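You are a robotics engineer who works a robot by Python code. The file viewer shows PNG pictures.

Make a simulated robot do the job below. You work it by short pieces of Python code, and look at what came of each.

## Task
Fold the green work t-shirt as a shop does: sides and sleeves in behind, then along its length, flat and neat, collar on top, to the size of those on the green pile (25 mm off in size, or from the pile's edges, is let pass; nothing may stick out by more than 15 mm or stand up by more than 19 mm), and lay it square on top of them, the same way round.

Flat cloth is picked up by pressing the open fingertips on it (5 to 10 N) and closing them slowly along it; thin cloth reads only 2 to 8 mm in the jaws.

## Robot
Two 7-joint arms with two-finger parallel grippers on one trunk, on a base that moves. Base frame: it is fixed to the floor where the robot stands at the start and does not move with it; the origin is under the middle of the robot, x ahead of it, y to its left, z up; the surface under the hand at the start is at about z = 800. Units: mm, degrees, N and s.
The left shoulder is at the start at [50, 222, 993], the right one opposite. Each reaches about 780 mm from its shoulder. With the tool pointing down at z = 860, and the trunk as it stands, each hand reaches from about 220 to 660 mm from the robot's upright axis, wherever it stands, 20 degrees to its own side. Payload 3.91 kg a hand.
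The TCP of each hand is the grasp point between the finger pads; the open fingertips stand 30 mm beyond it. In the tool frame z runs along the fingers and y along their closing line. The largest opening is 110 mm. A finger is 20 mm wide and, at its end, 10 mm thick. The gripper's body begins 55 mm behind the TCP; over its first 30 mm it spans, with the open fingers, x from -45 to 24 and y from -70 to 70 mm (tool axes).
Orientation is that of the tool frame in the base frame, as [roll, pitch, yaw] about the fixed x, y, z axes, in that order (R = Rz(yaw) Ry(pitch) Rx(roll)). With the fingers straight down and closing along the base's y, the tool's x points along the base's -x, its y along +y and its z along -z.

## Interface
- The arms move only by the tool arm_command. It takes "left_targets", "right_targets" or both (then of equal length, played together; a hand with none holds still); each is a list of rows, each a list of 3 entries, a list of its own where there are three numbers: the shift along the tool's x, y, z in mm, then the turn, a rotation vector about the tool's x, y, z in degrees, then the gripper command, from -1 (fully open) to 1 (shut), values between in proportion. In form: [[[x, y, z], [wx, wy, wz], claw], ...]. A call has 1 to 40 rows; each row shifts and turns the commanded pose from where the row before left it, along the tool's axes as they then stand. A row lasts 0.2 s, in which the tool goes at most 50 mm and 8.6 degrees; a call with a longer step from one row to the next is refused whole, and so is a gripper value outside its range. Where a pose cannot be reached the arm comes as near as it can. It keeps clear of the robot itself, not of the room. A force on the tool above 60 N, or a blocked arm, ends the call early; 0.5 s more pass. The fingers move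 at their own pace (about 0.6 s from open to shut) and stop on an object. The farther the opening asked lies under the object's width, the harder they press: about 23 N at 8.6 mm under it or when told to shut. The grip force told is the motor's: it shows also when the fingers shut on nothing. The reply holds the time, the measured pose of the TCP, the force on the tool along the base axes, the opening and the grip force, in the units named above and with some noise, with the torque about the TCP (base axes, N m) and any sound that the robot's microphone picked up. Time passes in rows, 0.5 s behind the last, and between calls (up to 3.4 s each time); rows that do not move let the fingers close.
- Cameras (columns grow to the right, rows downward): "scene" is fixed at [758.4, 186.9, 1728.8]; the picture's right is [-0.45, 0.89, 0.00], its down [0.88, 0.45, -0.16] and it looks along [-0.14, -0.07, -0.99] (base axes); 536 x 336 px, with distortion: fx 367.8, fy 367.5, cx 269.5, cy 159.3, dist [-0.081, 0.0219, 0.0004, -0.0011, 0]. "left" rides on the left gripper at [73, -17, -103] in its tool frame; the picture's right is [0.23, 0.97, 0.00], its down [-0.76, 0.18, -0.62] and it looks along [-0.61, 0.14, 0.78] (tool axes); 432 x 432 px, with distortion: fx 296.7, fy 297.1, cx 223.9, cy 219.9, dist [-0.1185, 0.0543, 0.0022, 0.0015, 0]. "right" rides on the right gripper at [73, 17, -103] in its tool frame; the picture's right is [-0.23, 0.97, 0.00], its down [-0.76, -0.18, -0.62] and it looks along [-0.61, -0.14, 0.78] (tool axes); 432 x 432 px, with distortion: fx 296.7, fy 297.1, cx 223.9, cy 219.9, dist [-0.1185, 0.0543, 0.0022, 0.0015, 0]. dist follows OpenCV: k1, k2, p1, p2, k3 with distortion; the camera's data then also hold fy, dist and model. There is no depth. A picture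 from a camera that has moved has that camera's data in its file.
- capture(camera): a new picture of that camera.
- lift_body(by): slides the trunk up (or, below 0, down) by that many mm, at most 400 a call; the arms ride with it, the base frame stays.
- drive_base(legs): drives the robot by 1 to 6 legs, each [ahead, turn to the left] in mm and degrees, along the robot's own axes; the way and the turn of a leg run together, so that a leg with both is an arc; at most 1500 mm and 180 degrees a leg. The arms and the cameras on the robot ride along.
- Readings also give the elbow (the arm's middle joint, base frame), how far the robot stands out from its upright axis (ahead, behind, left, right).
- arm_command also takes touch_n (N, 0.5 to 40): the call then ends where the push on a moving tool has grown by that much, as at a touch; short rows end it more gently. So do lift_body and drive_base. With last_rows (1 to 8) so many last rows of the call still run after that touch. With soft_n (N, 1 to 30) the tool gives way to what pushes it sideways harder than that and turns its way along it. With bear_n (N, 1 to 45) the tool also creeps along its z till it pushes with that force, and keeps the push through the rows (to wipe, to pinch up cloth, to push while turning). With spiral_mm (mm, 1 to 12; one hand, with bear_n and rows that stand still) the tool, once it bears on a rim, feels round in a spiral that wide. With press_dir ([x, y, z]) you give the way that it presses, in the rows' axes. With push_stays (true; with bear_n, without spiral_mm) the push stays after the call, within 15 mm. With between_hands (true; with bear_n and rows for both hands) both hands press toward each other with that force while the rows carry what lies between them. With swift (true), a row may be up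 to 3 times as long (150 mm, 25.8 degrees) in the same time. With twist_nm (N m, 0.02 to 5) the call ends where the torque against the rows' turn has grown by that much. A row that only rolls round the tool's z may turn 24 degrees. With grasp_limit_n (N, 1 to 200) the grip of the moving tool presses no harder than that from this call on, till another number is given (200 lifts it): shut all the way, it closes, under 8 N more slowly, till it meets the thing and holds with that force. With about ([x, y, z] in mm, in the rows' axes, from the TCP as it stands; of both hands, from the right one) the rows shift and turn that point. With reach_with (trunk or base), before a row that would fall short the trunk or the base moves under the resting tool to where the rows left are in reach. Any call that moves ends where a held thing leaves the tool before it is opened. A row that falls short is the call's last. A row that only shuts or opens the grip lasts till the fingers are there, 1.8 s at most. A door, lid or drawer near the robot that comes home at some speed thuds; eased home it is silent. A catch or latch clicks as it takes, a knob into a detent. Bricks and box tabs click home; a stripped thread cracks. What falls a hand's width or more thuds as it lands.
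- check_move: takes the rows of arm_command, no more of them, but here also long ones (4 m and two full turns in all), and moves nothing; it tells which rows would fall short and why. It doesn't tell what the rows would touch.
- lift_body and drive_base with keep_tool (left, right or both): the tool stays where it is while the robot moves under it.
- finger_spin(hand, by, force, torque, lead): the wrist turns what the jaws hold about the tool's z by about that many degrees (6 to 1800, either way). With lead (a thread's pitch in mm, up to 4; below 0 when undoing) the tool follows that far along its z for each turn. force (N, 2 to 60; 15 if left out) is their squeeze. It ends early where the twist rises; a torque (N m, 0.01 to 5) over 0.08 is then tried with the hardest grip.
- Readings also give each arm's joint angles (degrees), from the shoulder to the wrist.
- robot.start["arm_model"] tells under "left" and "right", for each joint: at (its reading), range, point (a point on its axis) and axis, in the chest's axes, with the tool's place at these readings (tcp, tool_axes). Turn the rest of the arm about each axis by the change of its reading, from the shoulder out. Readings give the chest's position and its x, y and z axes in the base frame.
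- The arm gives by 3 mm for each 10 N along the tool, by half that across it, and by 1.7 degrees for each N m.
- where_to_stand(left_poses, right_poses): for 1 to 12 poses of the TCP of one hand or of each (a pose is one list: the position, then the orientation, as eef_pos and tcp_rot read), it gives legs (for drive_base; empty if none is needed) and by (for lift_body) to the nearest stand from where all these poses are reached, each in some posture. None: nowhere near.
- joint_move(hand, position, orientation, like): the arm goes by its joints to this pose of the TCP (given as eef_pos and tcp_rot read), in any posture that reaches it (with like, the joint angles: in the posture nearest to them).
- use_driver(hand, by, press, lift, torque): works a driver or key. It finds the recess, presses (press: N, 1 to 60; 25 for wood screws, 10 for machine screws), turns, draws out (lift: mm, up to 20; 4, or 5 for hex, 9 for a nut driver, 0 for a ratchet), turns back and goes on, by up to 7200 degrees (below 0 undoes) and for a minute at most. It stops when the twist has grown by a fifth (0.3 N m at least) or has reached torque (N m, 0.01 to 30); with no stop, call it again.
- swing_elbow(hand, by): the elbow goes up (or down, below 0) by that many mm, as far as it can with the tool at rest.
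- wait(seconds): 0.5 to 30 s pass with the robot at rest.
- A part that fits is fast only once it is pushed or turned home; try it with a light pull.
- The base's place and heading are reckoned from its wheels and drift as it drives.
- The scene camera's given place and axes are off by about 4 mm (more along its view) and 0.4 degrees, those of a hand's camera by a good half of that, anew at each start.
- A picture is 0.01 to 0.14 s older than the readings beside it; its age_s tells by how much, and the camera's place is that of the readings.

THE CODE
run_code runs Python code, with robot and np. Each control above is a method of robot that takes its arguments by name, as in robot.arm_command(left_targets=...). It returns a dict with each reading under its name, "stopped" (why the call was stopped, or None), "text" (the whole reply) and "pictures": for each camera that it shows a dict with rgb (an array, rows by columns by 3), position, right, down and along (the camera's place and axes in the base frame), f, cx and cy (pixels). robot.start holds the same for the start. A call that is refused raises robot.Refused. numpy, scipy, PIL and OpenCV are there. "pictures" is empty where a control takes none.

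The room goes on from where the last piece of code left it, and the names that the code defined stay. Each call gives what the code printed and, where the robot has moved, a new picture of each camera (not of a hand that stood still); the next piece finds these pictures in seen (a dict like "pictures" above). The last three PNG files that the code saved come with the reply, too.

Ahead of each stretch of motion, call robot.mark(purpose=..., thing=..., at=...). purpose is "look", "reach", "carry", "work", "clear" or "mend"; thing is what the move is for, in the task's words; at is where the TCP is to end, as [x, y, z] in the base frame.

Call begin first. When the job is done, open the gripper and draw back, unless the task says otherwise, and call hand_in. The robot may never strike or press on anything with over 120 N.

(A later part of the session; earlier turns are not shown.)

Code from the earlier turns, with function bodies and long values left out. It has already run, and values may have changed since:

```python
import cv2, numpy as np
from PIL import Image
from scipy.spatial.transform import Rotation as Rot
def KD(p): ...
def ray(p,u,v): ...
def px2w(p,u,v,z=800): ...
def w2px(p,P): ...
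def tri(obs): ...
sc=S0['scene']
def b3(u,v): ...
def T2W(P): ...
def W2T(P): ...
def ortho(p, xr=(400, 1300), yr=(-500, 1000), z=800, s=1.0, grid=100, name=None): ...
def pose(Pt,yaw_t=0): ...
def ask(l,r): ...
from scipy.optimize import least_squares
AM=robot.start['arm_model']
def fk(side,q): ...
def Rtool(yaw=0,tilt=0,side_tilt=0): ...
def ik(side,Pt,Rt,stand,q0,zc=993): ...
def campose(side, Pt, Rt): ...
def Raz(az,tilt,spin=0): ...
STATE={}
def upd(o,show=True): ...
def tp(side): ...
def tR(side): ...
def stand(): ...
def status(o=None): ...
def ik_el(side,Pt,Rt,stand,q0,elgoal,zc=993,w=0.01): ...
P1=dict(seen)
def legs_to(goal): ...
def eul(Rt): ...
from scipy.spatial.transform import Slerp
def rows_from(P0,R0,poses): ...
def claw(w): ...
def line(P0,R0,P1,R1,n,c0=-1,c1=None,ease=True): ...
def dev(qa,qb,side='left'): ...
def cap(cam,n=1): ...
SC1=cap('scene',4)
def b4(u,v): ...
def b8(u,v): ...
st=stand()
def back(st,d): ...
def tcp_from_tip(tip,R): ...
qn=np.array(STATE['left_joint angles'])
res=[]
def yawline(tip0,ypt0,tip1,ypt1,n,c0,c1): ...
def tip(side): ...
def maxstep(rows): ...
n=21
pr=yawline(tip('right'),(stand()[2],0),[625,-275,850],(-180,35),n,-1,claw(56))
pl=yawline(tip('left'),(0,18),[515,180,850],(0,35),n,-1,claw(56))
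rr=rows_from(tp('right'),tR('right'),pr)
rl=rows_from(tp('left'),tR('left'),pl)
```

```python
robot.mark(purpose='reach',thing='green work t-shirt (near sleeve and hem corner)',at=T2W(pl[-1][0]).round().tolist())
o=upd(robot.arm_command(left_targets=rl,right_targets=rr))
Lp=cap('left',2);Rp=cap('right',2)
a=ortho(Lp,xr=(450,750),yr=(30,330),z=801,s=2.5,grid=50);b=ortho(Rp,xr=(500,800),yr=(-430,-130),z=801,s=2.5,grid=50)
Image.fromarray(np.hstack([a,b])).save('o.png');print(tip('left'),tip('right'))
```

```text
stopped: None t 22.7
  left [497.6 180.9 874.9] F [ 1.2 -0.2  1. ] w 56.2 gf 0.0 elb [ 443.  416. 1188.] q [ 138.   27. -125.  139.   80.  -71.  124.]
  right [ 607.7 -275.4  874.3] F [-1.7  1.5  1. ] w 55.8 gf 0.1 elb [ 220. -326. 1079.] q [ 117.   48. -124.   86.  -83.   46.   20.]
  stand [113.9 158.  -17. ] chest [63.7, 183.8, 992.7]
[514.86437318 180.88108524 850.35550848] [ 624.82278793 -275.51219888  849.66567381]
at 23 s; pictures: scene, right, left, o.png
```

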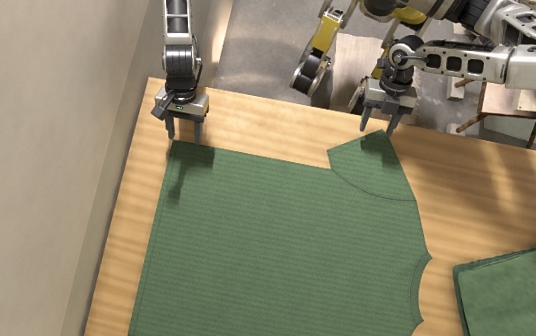

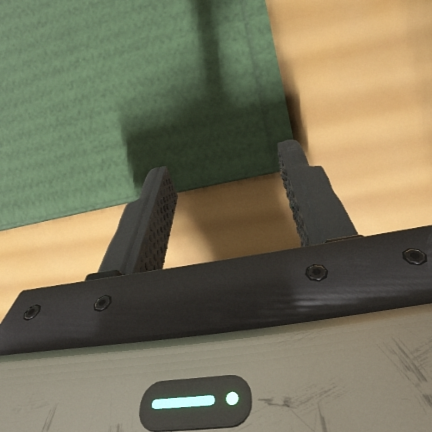

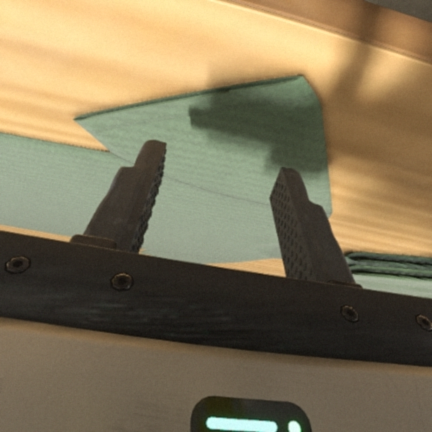

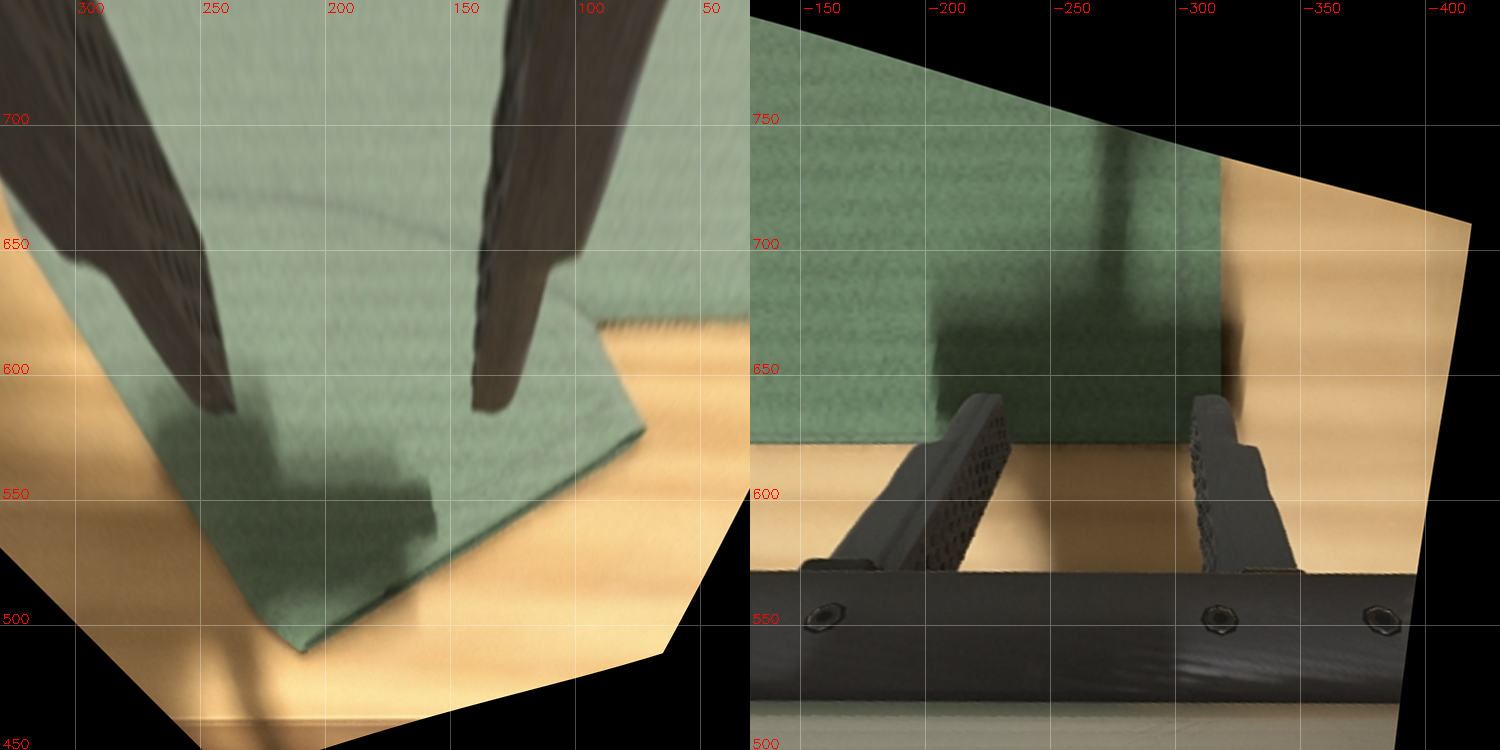

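```python
def go(l=None,r=None,**kw):
    a={}
    if l is not None: a['left_targets']=rows_from(tp('left'),tR('left'),l)
    if r is not None: a['right_targets']=rows_from(tp('right'),tR('right'),r)
    return upd(robot.arm_command(**a,**kw))
def chk(l=None,r=None):
    a={}
    if l is not None: a['left_targets']=rows_from(tp('left'),tR('left'),l);print('L',maxstep(a['left_targets']))
    if r is not None: a['right_targets']=rows_from(tp('right'),tR('right'),r);print('R',maxstep(a['right_targets']))
    t=robot.check_move(**a)['text'];print(t);return t.startswith('every row is in reach')
def tipline(side,tip1,R1,n,c0,c1=None,start=None):
    t0,R0=(tip(side),tR(side)) if start is None else start
    return [(tcp_from_tip(p,R),R,c) for p,R,c in line(t0,R0,tip1,R1,n,c0,c1)]
def pinch(side,w0,force=7,nclose=8,nwait=4):
    d=tR(side).T@np.array([0,0,-1.])
    rows=[[[0,0,0],[0,0,0],claw(w0)]]*nwait+[[[0,0,0],[0,0,0],claw(w0*(1-(i+1)/nclose))] for i in range(nclose)]+[[[0,0,0],[0,0,0],1]]*2
    o=robot.arm_command(**{side+'_targets':rows},bear_n=force,press_dir=d.round(4).tolist());upd(o);print(tip(side).round(1));return o
g=claw(56)
l=tipline('left',[532,184,814],Raz(25,35),5,g);r=tipline('right',[642,-276,814],Rtool(180,35),5,g)
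if chk(l,r):
    robot.mark(purpose='reach',thing='green work t-shirt (near sleeve and hem corner)',at=T2W(l[-1][0]).round().tolist())
    go(l,r)
    o=pinch('left',56);print(o['text'])
```

```text
L (np.float64(10.2), np.float64(6.18))
R (np.float64(9.8), np.float64(0.08))
every row is in reach
stopped: None t 24.2
  left [516.  175.9 838.5] F [ 1.6 -2.9  0.4] w 56.2 gf 0.0 elb [ 464.  354. 1170.] q [ 130.   16. -128.  127.   86.  -77.  144.]
  right [ 624.7 -275.2  838.5] F [-1.  -1.  -0.3] w 55.8 gf 0.1 elb [ 239. -321. 1062.] q [ 111.   45. -123.   82.  -83.   41.   19.]
  stand [113.9 158.  -17. ] chest [63.6, 183.7, 992.5]
stopped: None t 32.1
  left [516.4 175.7 832.4] F [ 1.5 -2.   5.8] w 7.0 gf 2.9 elb [ 468.  352. 1166.] q [ 129.   16. -128.  127.   85.  -77.  144.]
  right [ 624.4 -275.5  838.9] F [-1.2 -0.9 -0.1] w 55.8 gf 0.1 elb [ 238. -321. 1062.] q [ 111.   45. -123.   82.  -83.   41.   19.]
  stand [113.9 158.  -17. ] chest [63.5, 183.5, 992.5]
[532.1 182.8 807.8]
time_s: 32.1
left_eef_pos: [446.9, 312.8, 832.4]
left_tcp_rot: [-179.7, 35.0, -138.8]
left_wrist_force: [2.0, -1.5, 5.8]
left_mean force: [1.91, -1.62, 6.28]
left_moment: [0.23, 0.02, 0.15]
left_width: 7.0
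left_finger_force: 2.9
left_joint angles: [129.0, 15.9, -127.9, 127.0, 85.2, -76.8, 144.2]
left_elbow: [351.0, 469.0, 1166.0]
right_eef_pos: [676.5, -90.3, 838.9]
right_tcp_rot: [-179.6, -35.2, 16.0]
right_wrist_force: [-0.9, -1.2, -0.1]
right_mean force: [-0.76, -1.24, -0.1]
right_moment: [0.36, -0.04, 0.1]
right_width: 55.8
right_finger_force: 0.1
right_joint angles: [111.3, 45.4, -123.3, 82.1, -83.3, 41.0, 19.2]
right_elbow: [318.0, -242.0, 1062.0]
left joints allow a turn about the tool's z of: [310.0, -30.0]
trunk travel left (down, up): [-235.0, 248.0]
robot x, y, heading: [65.3, 183.5, -0.8]
stands out: [650.0, 290.0, 360.0, 500.0]
chest position: [63.5, 183.5, 992.5]
chest axes: [[0.9999, -0.0117, 0.0003], [0.0117, 0.9999, 0.0002], [-0.0003, -0.0002, 1.0]]
at 32 s; pictures: scene, right, left
```

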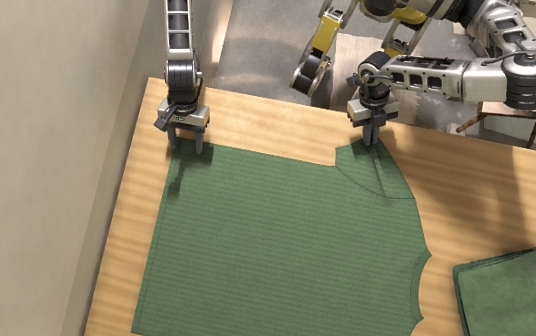

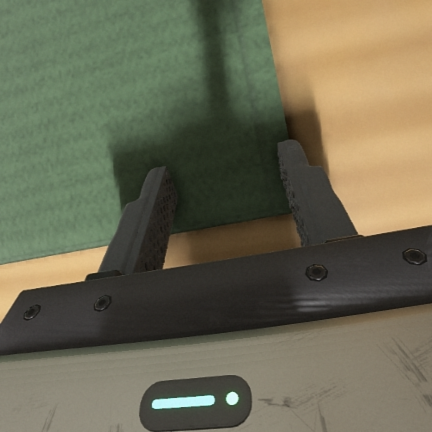

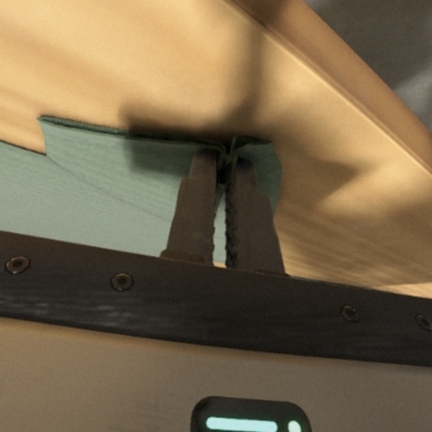

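```python
o=robot.capture(camera='left');upd(o)
Lp=cap('left',3);Rp=cap('right',2);Sp=cap('scene',3)
Image.fromarray(Lp['rgb'][80:280,100:340]).resize((1200,1000),Image.LANCZOS).save('l.png')
ortho(Rp,xr=(500,800),yr=(-430,-130),z=802,s=2.5,grid=50,name='r.png')
ortho(Sp,xr=(400,1150),yr=(-450,550),s=1.4,name='o.png');
```

```text
stopped: None t None
  left [516.4 175.7 832.4] F [ 1.5 -2.   5.8] w 7.0 gf 2.9 elb [ 468.  352. 1166.] q [ 129.   16. -128.  127.   85.  -77.  144.]
  right [ 624.4 -275.5  838.9] F [-1.2 -0.9 -0.1] w 55.8 gf 0.1 elb [ 238. -321. 1062.] q [ 111.   45. -123.   82.  -83.   41.   19.]
  stand [113.9 158.  -17. ] chest [63.5, 183.5, 992.5]
at 32 s; pictures: l.png, r.png, o.png
```

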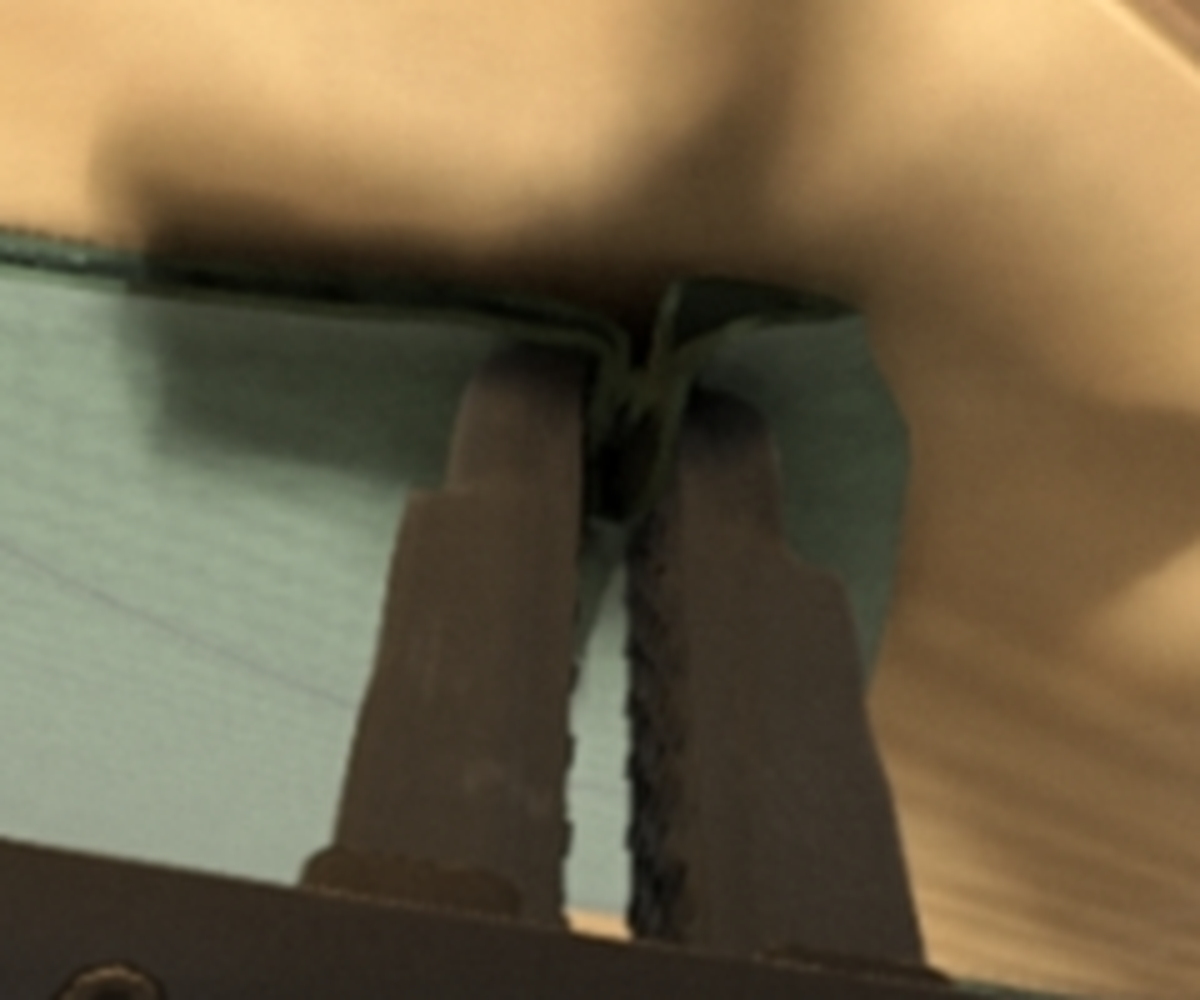

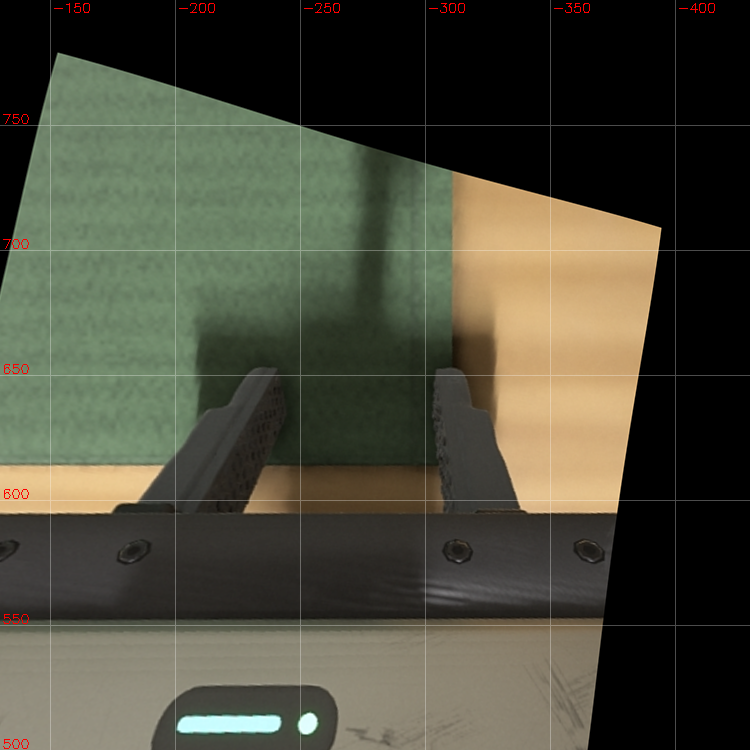

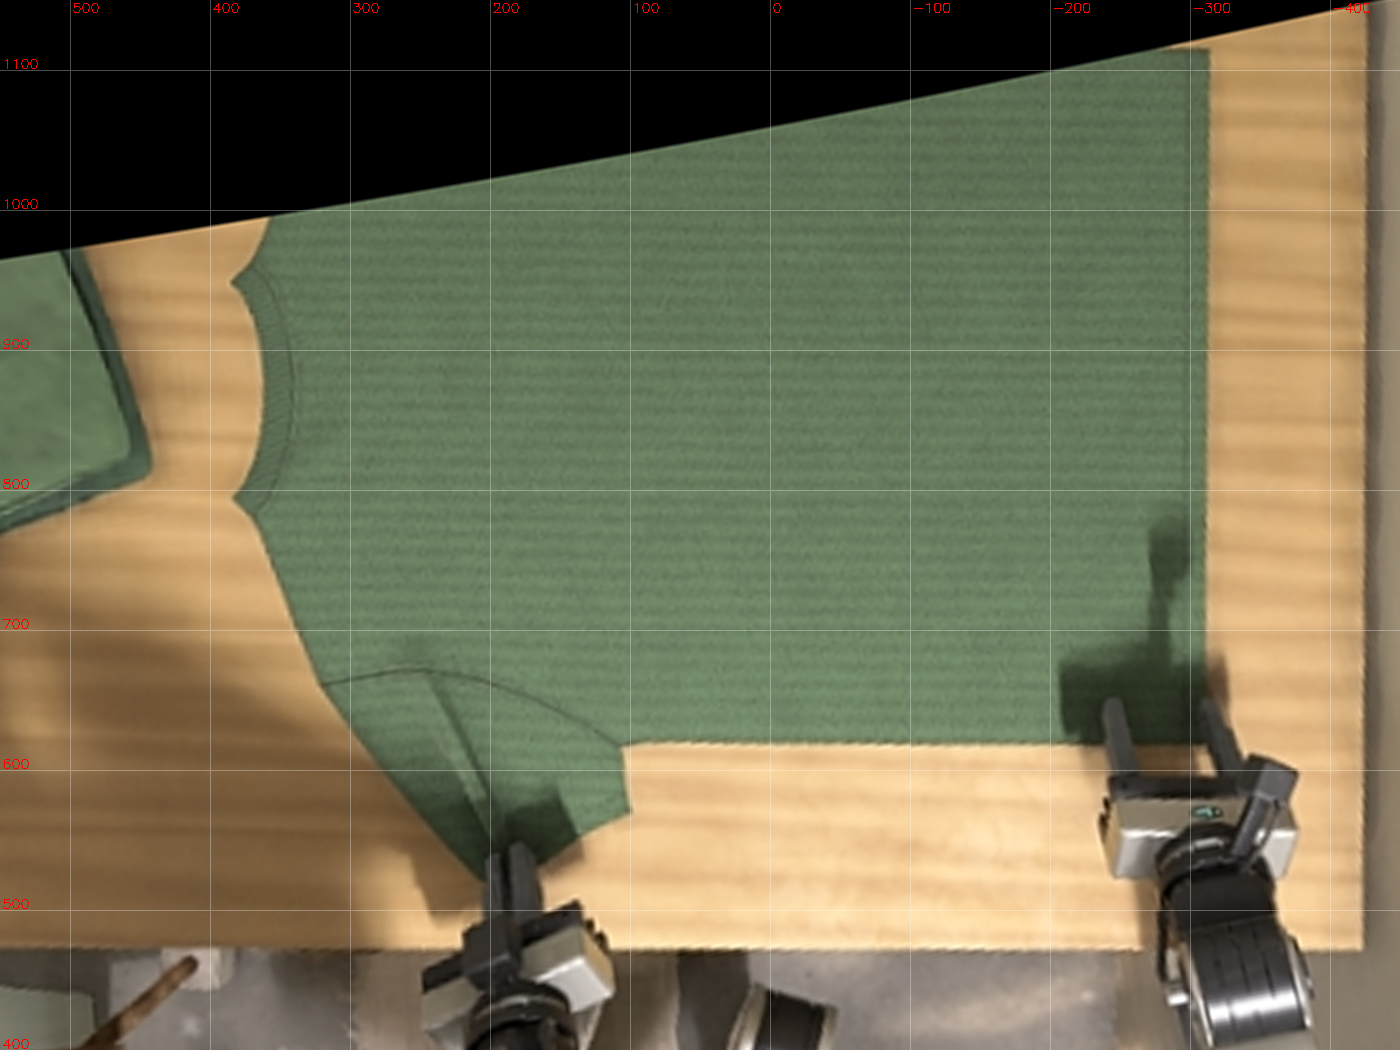

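```python
def pinch(side,w0,force=7,nclose=8,nwait=3,shift=(0,0,0),wend=7):
    R=tR(side);d=R.T@np.array([0,0,-1.]);s=R.T@np.array(shift,float)
    rows=[[[0,0,0],[0,0,0],claw(w0)] for _ in range(nwait)];wp=w0
    for i in range(nclose):
        w=w0*(1-(i+1)/nclose);f=(max(wp,wend)-max(w,wend))/(w0-wend);wp=w
        rows.append([(s*f).round(3).tolist(),[0,0,0],claw(w)])
    rows+=[[[0,0,0],[0,0,0],1]]*2
    o=robot.arm_command(**{side+'_targets':rows},bear_n=force,press_dir=d.round(4).tolist());upd(o);print(tip(side).round(1));return o
robot.mark(purpose='reach',thing='green work t-shirt (near hem corner)',at=T2W([617,-244,832]).round().tolist())
go(r=tipline('right',[634,-267,812],Rtool(180,35),2,claw(56)))
o=pinch('right',56,shift=(0,23,0))
Rp=cap('right',3);Image.fromarray(Rp['rgb'][80:280,100:340]).resize((1200,1000),Image.LANCZOS).save('r.png')
```

```text
stopped: None t 33.1
  left [516.5 175.7 832.4] F [ 0.9 -1.8  5.9] w 7.0 gf 3.3 elb [ 468.  352. 1166.] q [ 129.   16. -128.  127.   85.  -77.  144.]
  right [ 617. -267.  836.] F [-0.2  1.9  0.8] w 55.8 gf 0.0 elb [ 235. -322. 1065.] q [ 112.   46. -124.   85.  -86.   41.   23.]
  stand [113.9 158.  -17. ] chest [63.5, 183.5, 992.5]
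stopped: None t 36.9
  left [516.5 175.9 832.4] F [ 1.5 -2.4  5.8] w 7.0 gf 2.5 elb [ 468.  352. 1166.] q [ 129.   16. -128.  127.   85.  -77.  144.]
  right [ 617.5 -245.   832.2] F [1.3 2.1 6.6] w 3.5 gf 20.5 elb [ 241. -319. 1068.] q [ 112.   45. -125.   88.  -90.   40.   29.]
  stand [113.9 158.  -17. ] chest [63.2, 183.7, 992.5]
[ 634.8 -244.9  807.7]
at 37 s; pictures: scene, right, r.png
```

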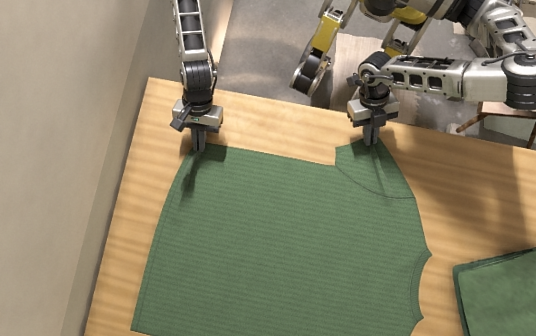

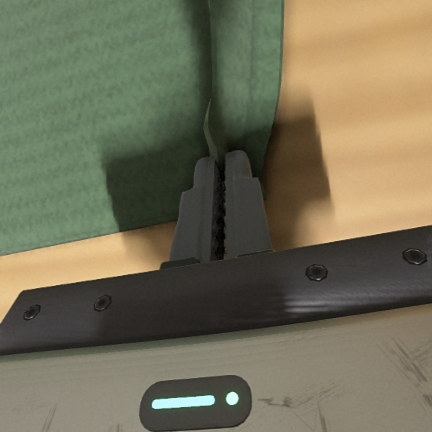

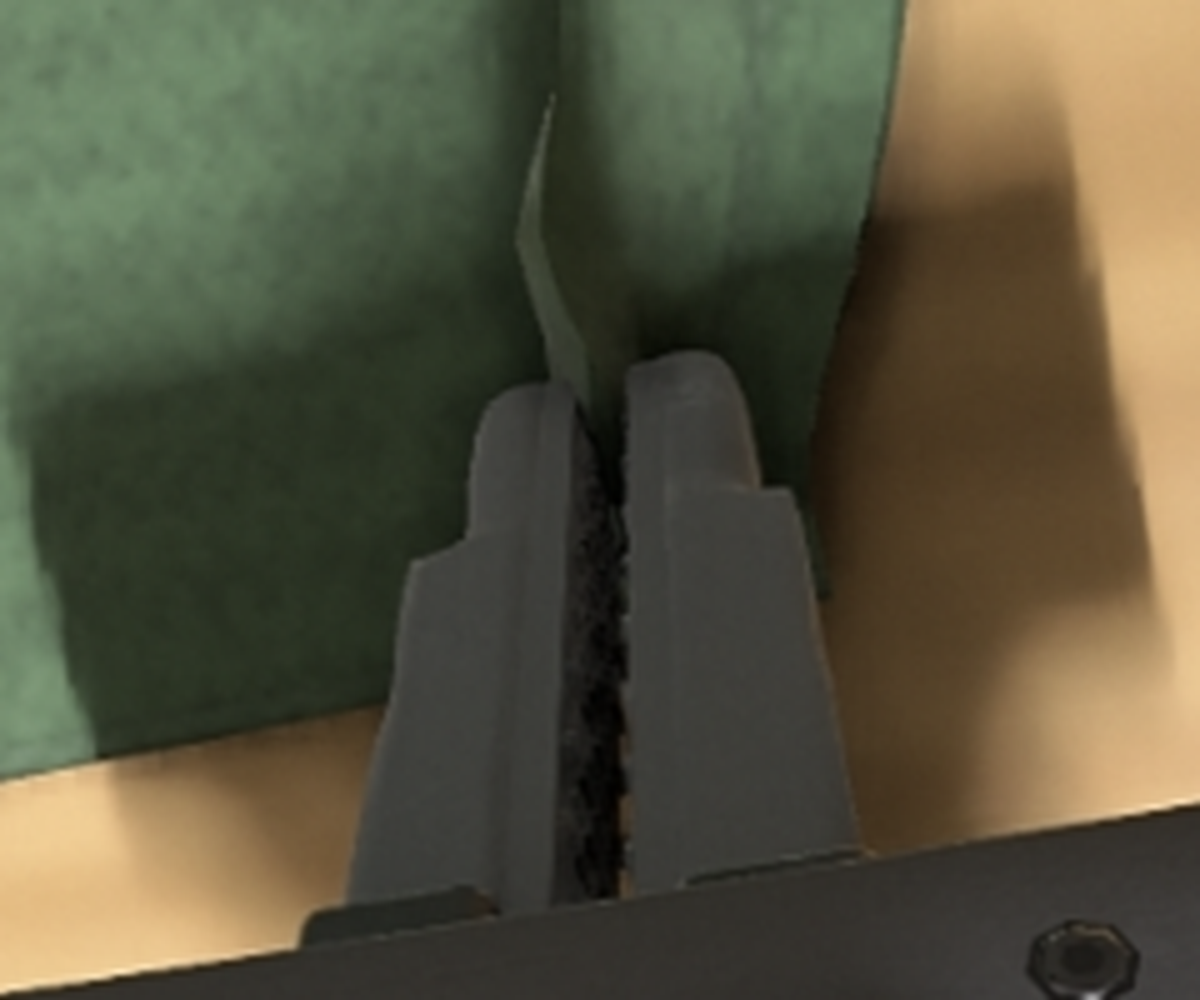

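```python
l=tipline('left',tip('left')+[-45,-5,28],tR('left'),6,1);r=tipline('right',tip('right')+[-45,-5,14],tR('right'),6,1)
if chk(l,r):
    robot.mark(purpose='work',thing='green work t-shirt (draw it nearer)',at=T2W(l[-1][0]).round().tolist())
    o=go(l,r)
```

```text
L (np.float64(10.8), np.float64(0.0))
R (np.float64(9.7), np.float64(0.0))
every row is in reach
stopped: None t 38.7
  left [470.8 170.5 858.4] F [ 2.9 -0.5 -2.4] w 4.3 gf 22.9 elb [ 453.  343. 1186.] q [ 133.   14. -121.  132.   93.  -80.  149.]
  right [ 572.5 -249.2  843.7] F [ 1.7  0.3 -0.7] w 3.5 gf 21.5 elb [ 197. -340. 1063.] q [ 115.   54. -122.   99.  -96.   45.   32.]
  stand [113.9 158.  -17. ] chest [63.8, 183.6, 993.5]
at 39 s; pictures: scene, right, left
```

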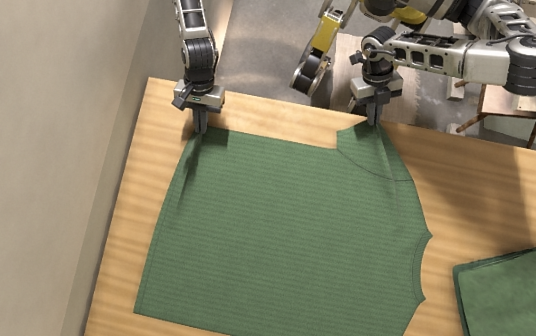

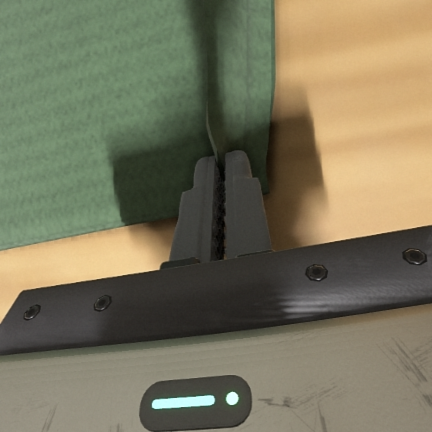

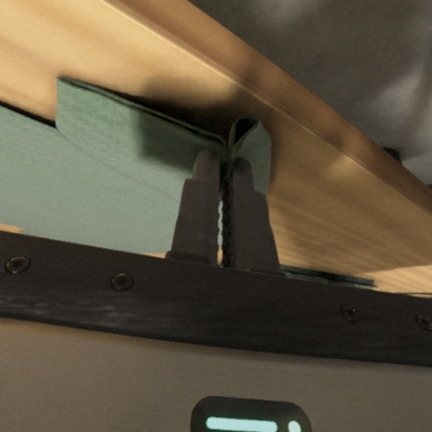

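```python
a=ortho(SC1,xr=(-600,700),yr=(-500,1200),z=0,s=.5,grid=200)
b=ortho(P1['left'],xr=(-600,700),yr=(-500,1200),z=0,s=.5,grid=200)
c=ortho(sc,xr=(-600,700),yr=(-500,1200),z=0,s=.5,grid=200)
d=ortho(cap('scene',2),xr=(-600,700),yr=(-500,1200),z=0,s=.5,grid=200)
Image.fromarray(np.vstack([np.hstack([a,b]),np.hstack([c,d])])).save('o.png')
```

```text
at 39 s; pictures: o.png
```

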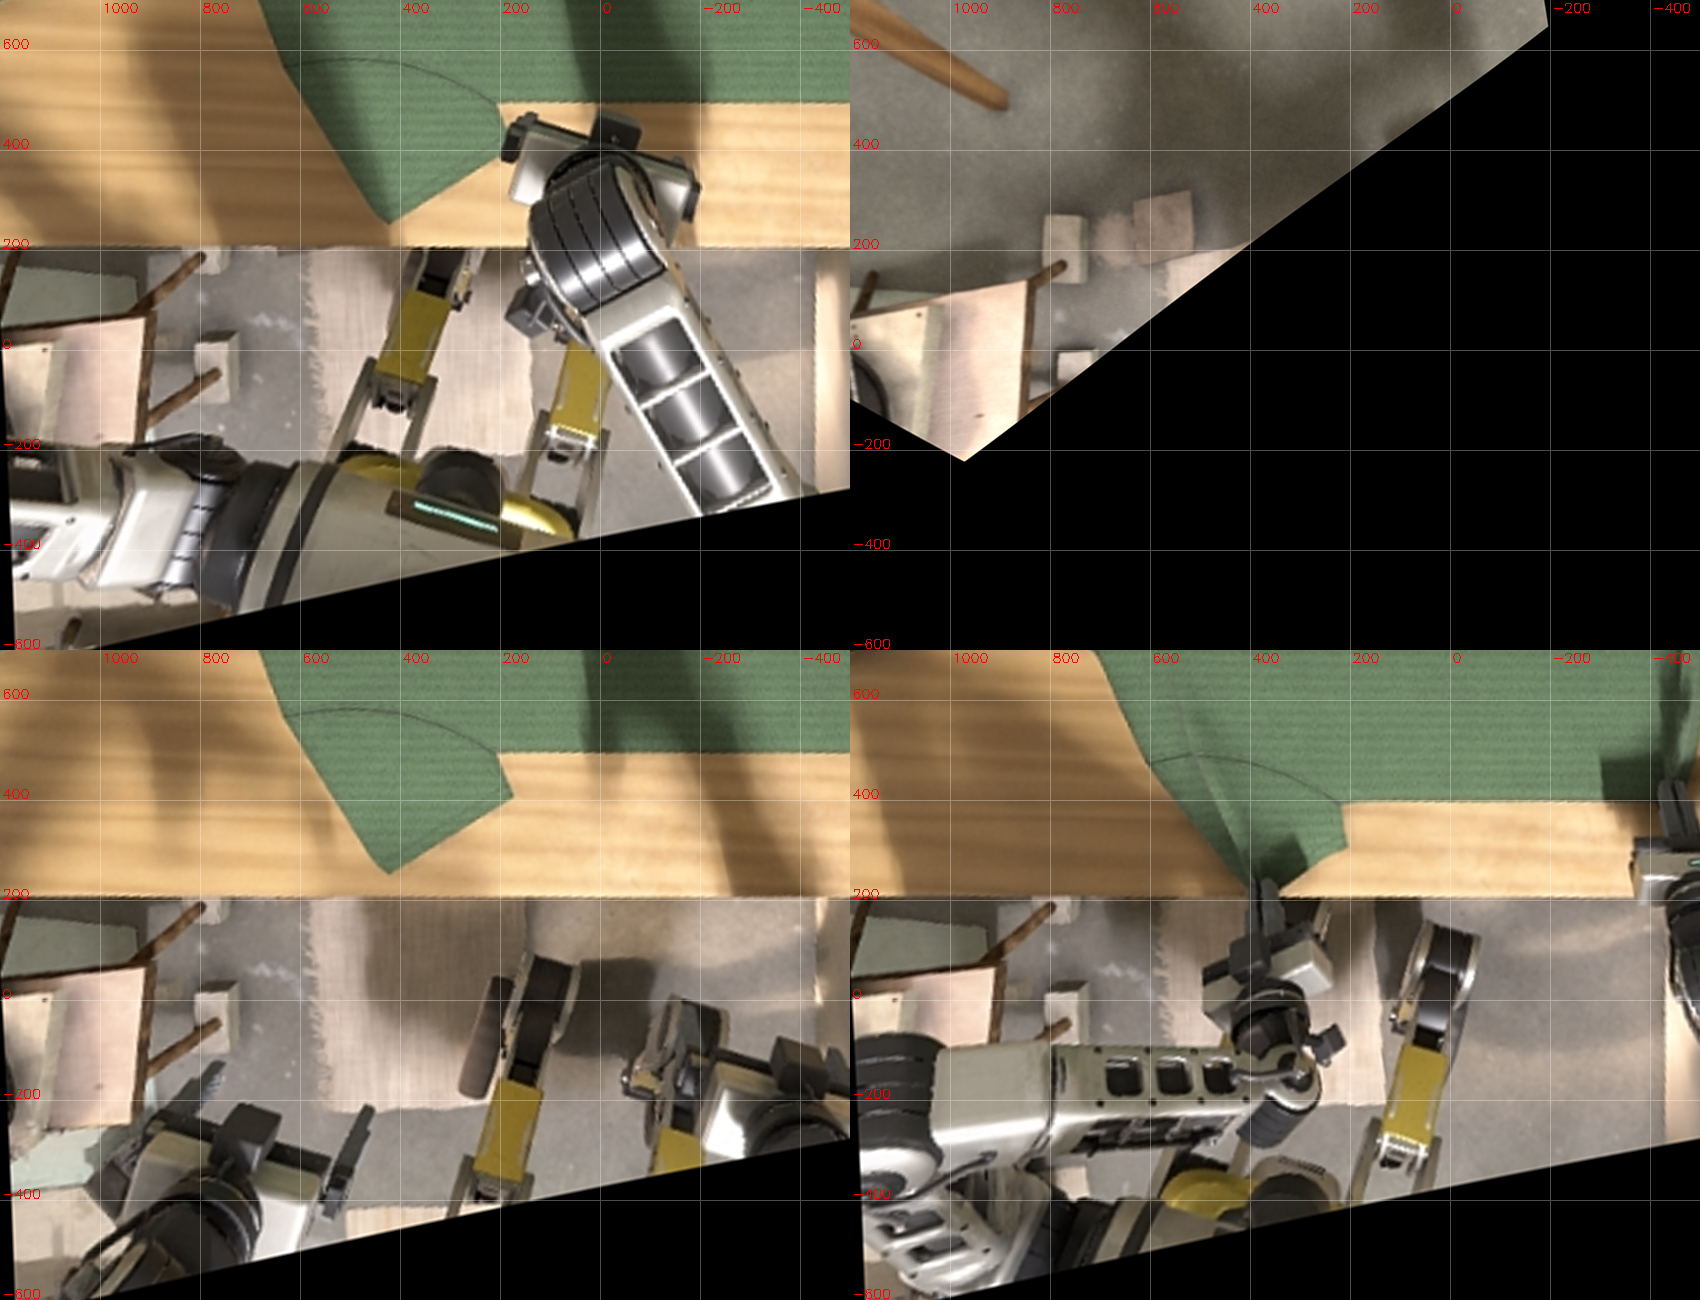

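```python
robot.mark(purpose='work',thing='green work t-shirt (draw it nearer)',at=T2W(tp('left')+[-191,58,0]).round().tolist())
o=upd(robot.drive_base(legs=[[-200,0]]))
print(tip('left'),tip('right'))
Sp=cap('scene',3);ortho(Sp,xr=(250,1150),yr=(-450,600),s=1.4,name='o.png');
```

```text
stopped: None t 40.5
  left [278.8 229.  858.3] F [ 2.2 -1.5 -1.1] w 4.3 gf 23.0 elb [ 260.  401. 1186.] q [ 133.   14. -121.  132.   93.  -80.  149.]
  right [ 379.6 -191.2  843.7] F [-0.9  1.4  1.1] w 3.5 gf 20.6 elb [   3. -282. 1062.] q [ 115.   54. -122.   99.  -96.   45.   32.]
  stand [-80.8 215.7 -16.9] chest [-137.5, 186.1, 993.5]
[294.31539689 236.18226468 833.66556125] [ 396.87905368 -191.10702657  819.15554586]
at 41 s; pictures: scene, right, left, o.png
```

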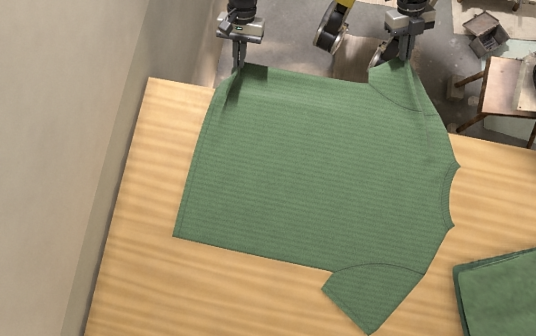

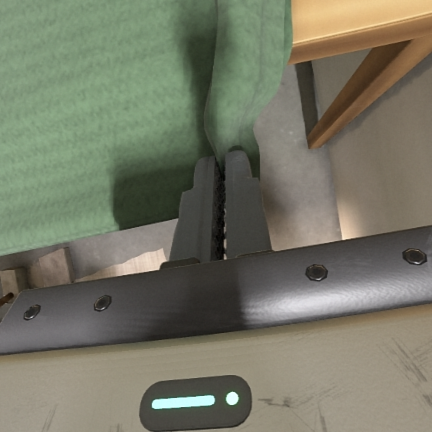

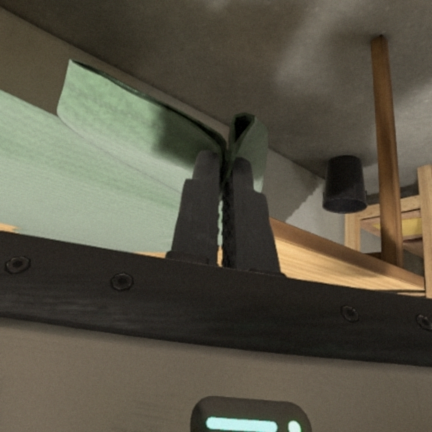

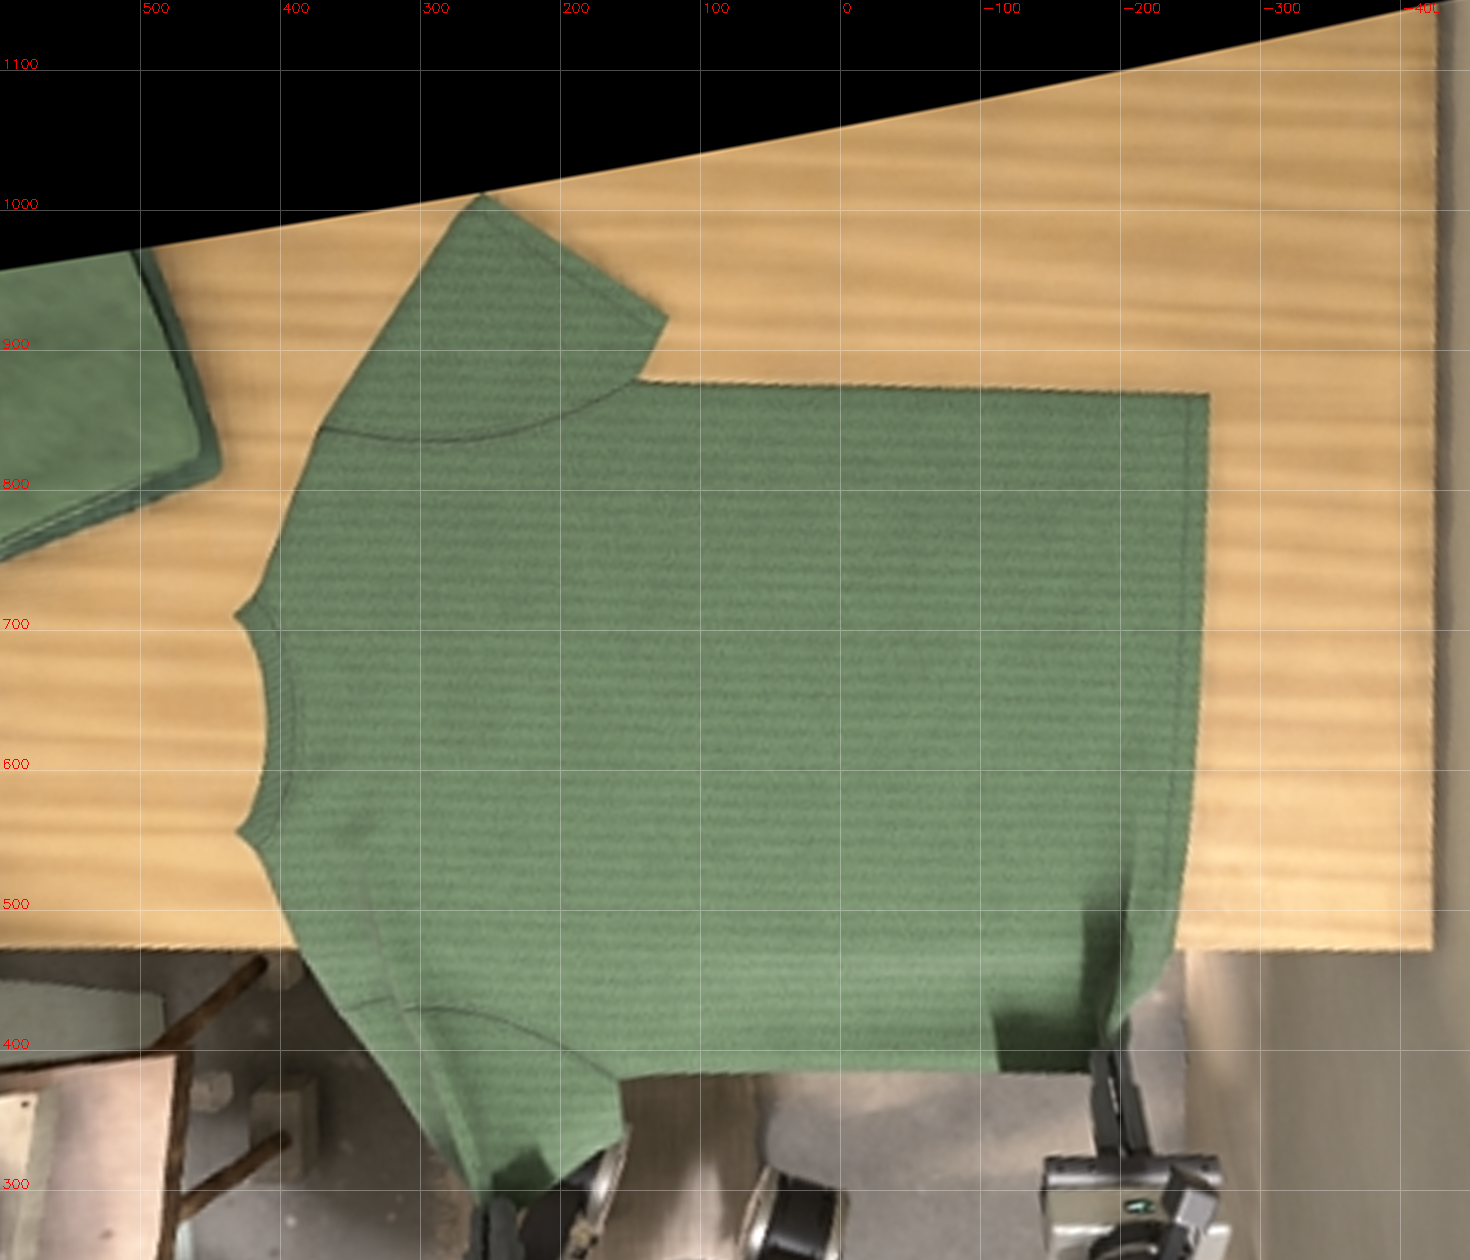

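```python
def ik3(side,Pt,Rt,stand,q0,q3=-124,zc=993):
    Rb=Rot.from_euler('z',stand[2],degrees=True).as_matrix();O=np.array([stand[0],stand[1],zc])
    P=Rb.T@(np.array(Pt,float)-O);R=Rb.T@Rt
    rg=np.array(AM[side]['range'],float)+[3,-3];q0=np.clip(np.array(q0,float),rg[:,0]+1,rg[:,1]-1)
    def f(q):
        p,r,pts=fk(side,q)
        return np.r_[p-P,200*Rot.from_matrix(r@R.T).as_rotvec(),0.02*(q[2]-q3)]
    s=least_squares(f,q0,bounds=(rg[:,0],rg[:,1]))
    p,r,pts=fk(side,s.x)
    return s.x,np.linalg.norm(s.fun[:6]),Rb@pts[3]+O
def show(side,stt,tp_,R,q=None,zc=993):
    q=STATE[side+'_joint angles'] if q is None else q
    q,e,el=ik3(side,tcp_from_tip(tp_,R),R,stt,q,zc=zc);print(side,np.round(stt),np.round(tp_),q.round(),round(e,1),el.round());return q
st=stand()
show('left',st,[487,236,990],Raz(5,0));show('right',st,[478,-191,892],Rtool(180,15))
for d in (230,260,290):
    s2=back(st,d)
    q=show('left',s2,[487,236,990],Raz(5,0));q=show('left',s2,[683,236,828],Raz(-10,-35),q);show('left',s2,[683,236,828],Raz(-10,-42),q)
    q=show('right',s2,[478,-191,892],Rtool(180,15));q=show('right',s2,[566,-191,822],Rtool(180,-30),q);show('right',s2,[566,-191,822],Rtool(180,-40),q)
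```

```text
left [-81. 216. -17.] [487 236 990] [ 129.   19. -124.   56.  130.  -96.   50.] 0.0 [ 275.  427. 1165.]
right [-81. 216. -17.] [ 478 -191  892] [ 113.   20. -124.   43.  -57.   75.   -1.] 0.0 [ 133. -171. 1095.]
left [139. 149. -17.] [487 236 990] [ 158.   45. -124.  117.  138.  -90.   80.] 0.0 [ 398.  510. 1195.]
left [139. 149. -17.] [683 236 828] [ 105.   14. -143.   34.  149. -112.   15.] 0.0 [ 543.  321. 1053.]
left [139. 149. -17.] [683 236 828] [ 105.   15. -144.   36.  151. -112.   16.] 20.3 [ 543.  325. 1052.]
right [139. 149. -17.] [ 478 -191  892] [ 137.   56. -124.  118.  -74.   74.   37.] 0.0 [ 176. -344. 1117.]
right [139. 149. -17.] [ 566 -191  822] [ 103.   11. -124.   39.  -55.  111.    5.] 0.0 [ 389. -200. 1047.]
right [139. 149. -17.] [ 566 -191  822] [ 104.    4. -144.   34.  -38.  112.   -1.] 19.9 [ 401. -171. 1048.]
left [168. 140. -17.] [487 236 990] [ 163.   47. -124.  123.  140.  -90.   82.] 0.0 [ 412.  514. 1195.]
left [168. 140. -17.] [683 236 828] [ 106.   26. -124.   53.  134. -110.   28.] 0.0 [ 570.  371. 1058.]
left [168. 140. -17.] [683 236 828] [ 107.   17. -144.   44.  151. -112.   18.] 3.9 [ 570.  330. 1063.]
right [168. 140. -17.] [ 478 -191  892] [ 140.   60. -124.  124.  -74.   75.   41.] 0.0 [ 186. -359. 1111.]
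right [168. 140. -17.] [ 566 -191  822] [ 107.   18. -124.   56.  -53.  106.   13.] 0.0 [ 397. -239. 1068.]
right [168. 140. -17.] [ 566 -191  822] [ 106.    6. -144.   42.  -36.  112.    2.] 3.7 [ 423. -189. 1061.]
left [197. 131. -17.] [487 236 990] [ 167.   49. -123.  127.  144.  -90.   85.] 0.0 [ 426.  518. 1193.]
left [197. 131. -17.] [683 236 828] [ 109.   32. -124.   67.  134. -106.   34.] 0.0 [ 590.  394. 1069.]
left [197. 131. -17.] [683 236 828] [ 106.   28. -126.   58.  138. -112.   30.] 0.0 [ 597.  371. 1057.]
right [197. 131. -17.] [ 478 -191  892] [ 143.   64. -124.  130.  -74.   77.   44.] 0.0 [ 196. -372. 1104.]
right [197. 131. -17.] [ 566 -191  822] [ 110.   23. -124.   69.  -52.  103.   19.] 0.0 [ 406. -269. 1081.]
right [197. 131. -17.] [ 566 -191  822] [ 107.   15. -129.   56.  -47.  112.   14.] 0.0 [ 432. -238. 1064.]
at 41 s; pictures: none, as the robot has not moved
```

```python
def arc(side,XF,r,ph0,ph1,R1,n,Y1=None,z0=803,k=0.95,c=1,sgn=1,start=None):
    t0,R0=(tip(side),tR(side)) if start is None else start
    sl=Slerp([0,1],Rot.from_matrix([R0,R1]));Y1=t0[1] if Y1 is None else Y1
    def P(ph):
        a=np.radians(ph);rr=r*(1-0.04*abs(np.sin(2*a)))
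        return np.array([XF-sgn*rr*np.cos(a),0,z0+rr*k*np.sin(a)])
    e0=t0-P(ph0);e0[1]=0;out=[]
    for i in range(1,n+1):
        t=i/n;s=0.6*t+0.4*(3*t*t-2*t**3)
        p=P(ph0+(ph1-ph0)*s)+e0*(1-s);p[1]=t0[1]+(Y1-t0[1])*s
        R=sl(s).as_matrix();out.append((tcp_from_tip(p,R),R,c))
    return out
l=arc('left',487,196,9,90,Raz(5,0),12);r=arc('right',478,88,11,90,Rtool(180,12),12,k=0.98)
if chk(l,r):
    robot.mark(purpose='work',thing='green work t-shirt (fold near side in)',at=T2W(l[-1][0]).round().tolist())
    o=go(l,r)
    Sp=cap('scene',3);Image.fromarray(Sp['rgb'][20:336,130:500]).resize((1480,1264),Image.LANCZOS).save('s.png')
```

```text
L (np.float64(27.6), np.float64(3.97))
R (np.float64(12.4), np.float64(2.3))
every row is in reach
stopped: None t 44.3
  left [ 487.   236.5 1019.4] F [ 2.4  0.9 -2.6] w 4.3 gf 23.1 elb [ 290.  438. 1142.] q [ 123.   22. -110.   57.  119. -101.   54.]
  right [ 471.6 -190.5  917.9] F [-1.6 -0.3  1.5] w 3.5 gf 21.5 elb [ 147. -161. 1073.] q [ 108.   18. -112.   35.  -66.   83.   -2.]
  stand [-79.8 219.6 -17. ] chest [-138.0, 186.1, 993.4]
at 44 s; pictures: scene, right, left, s.png
```

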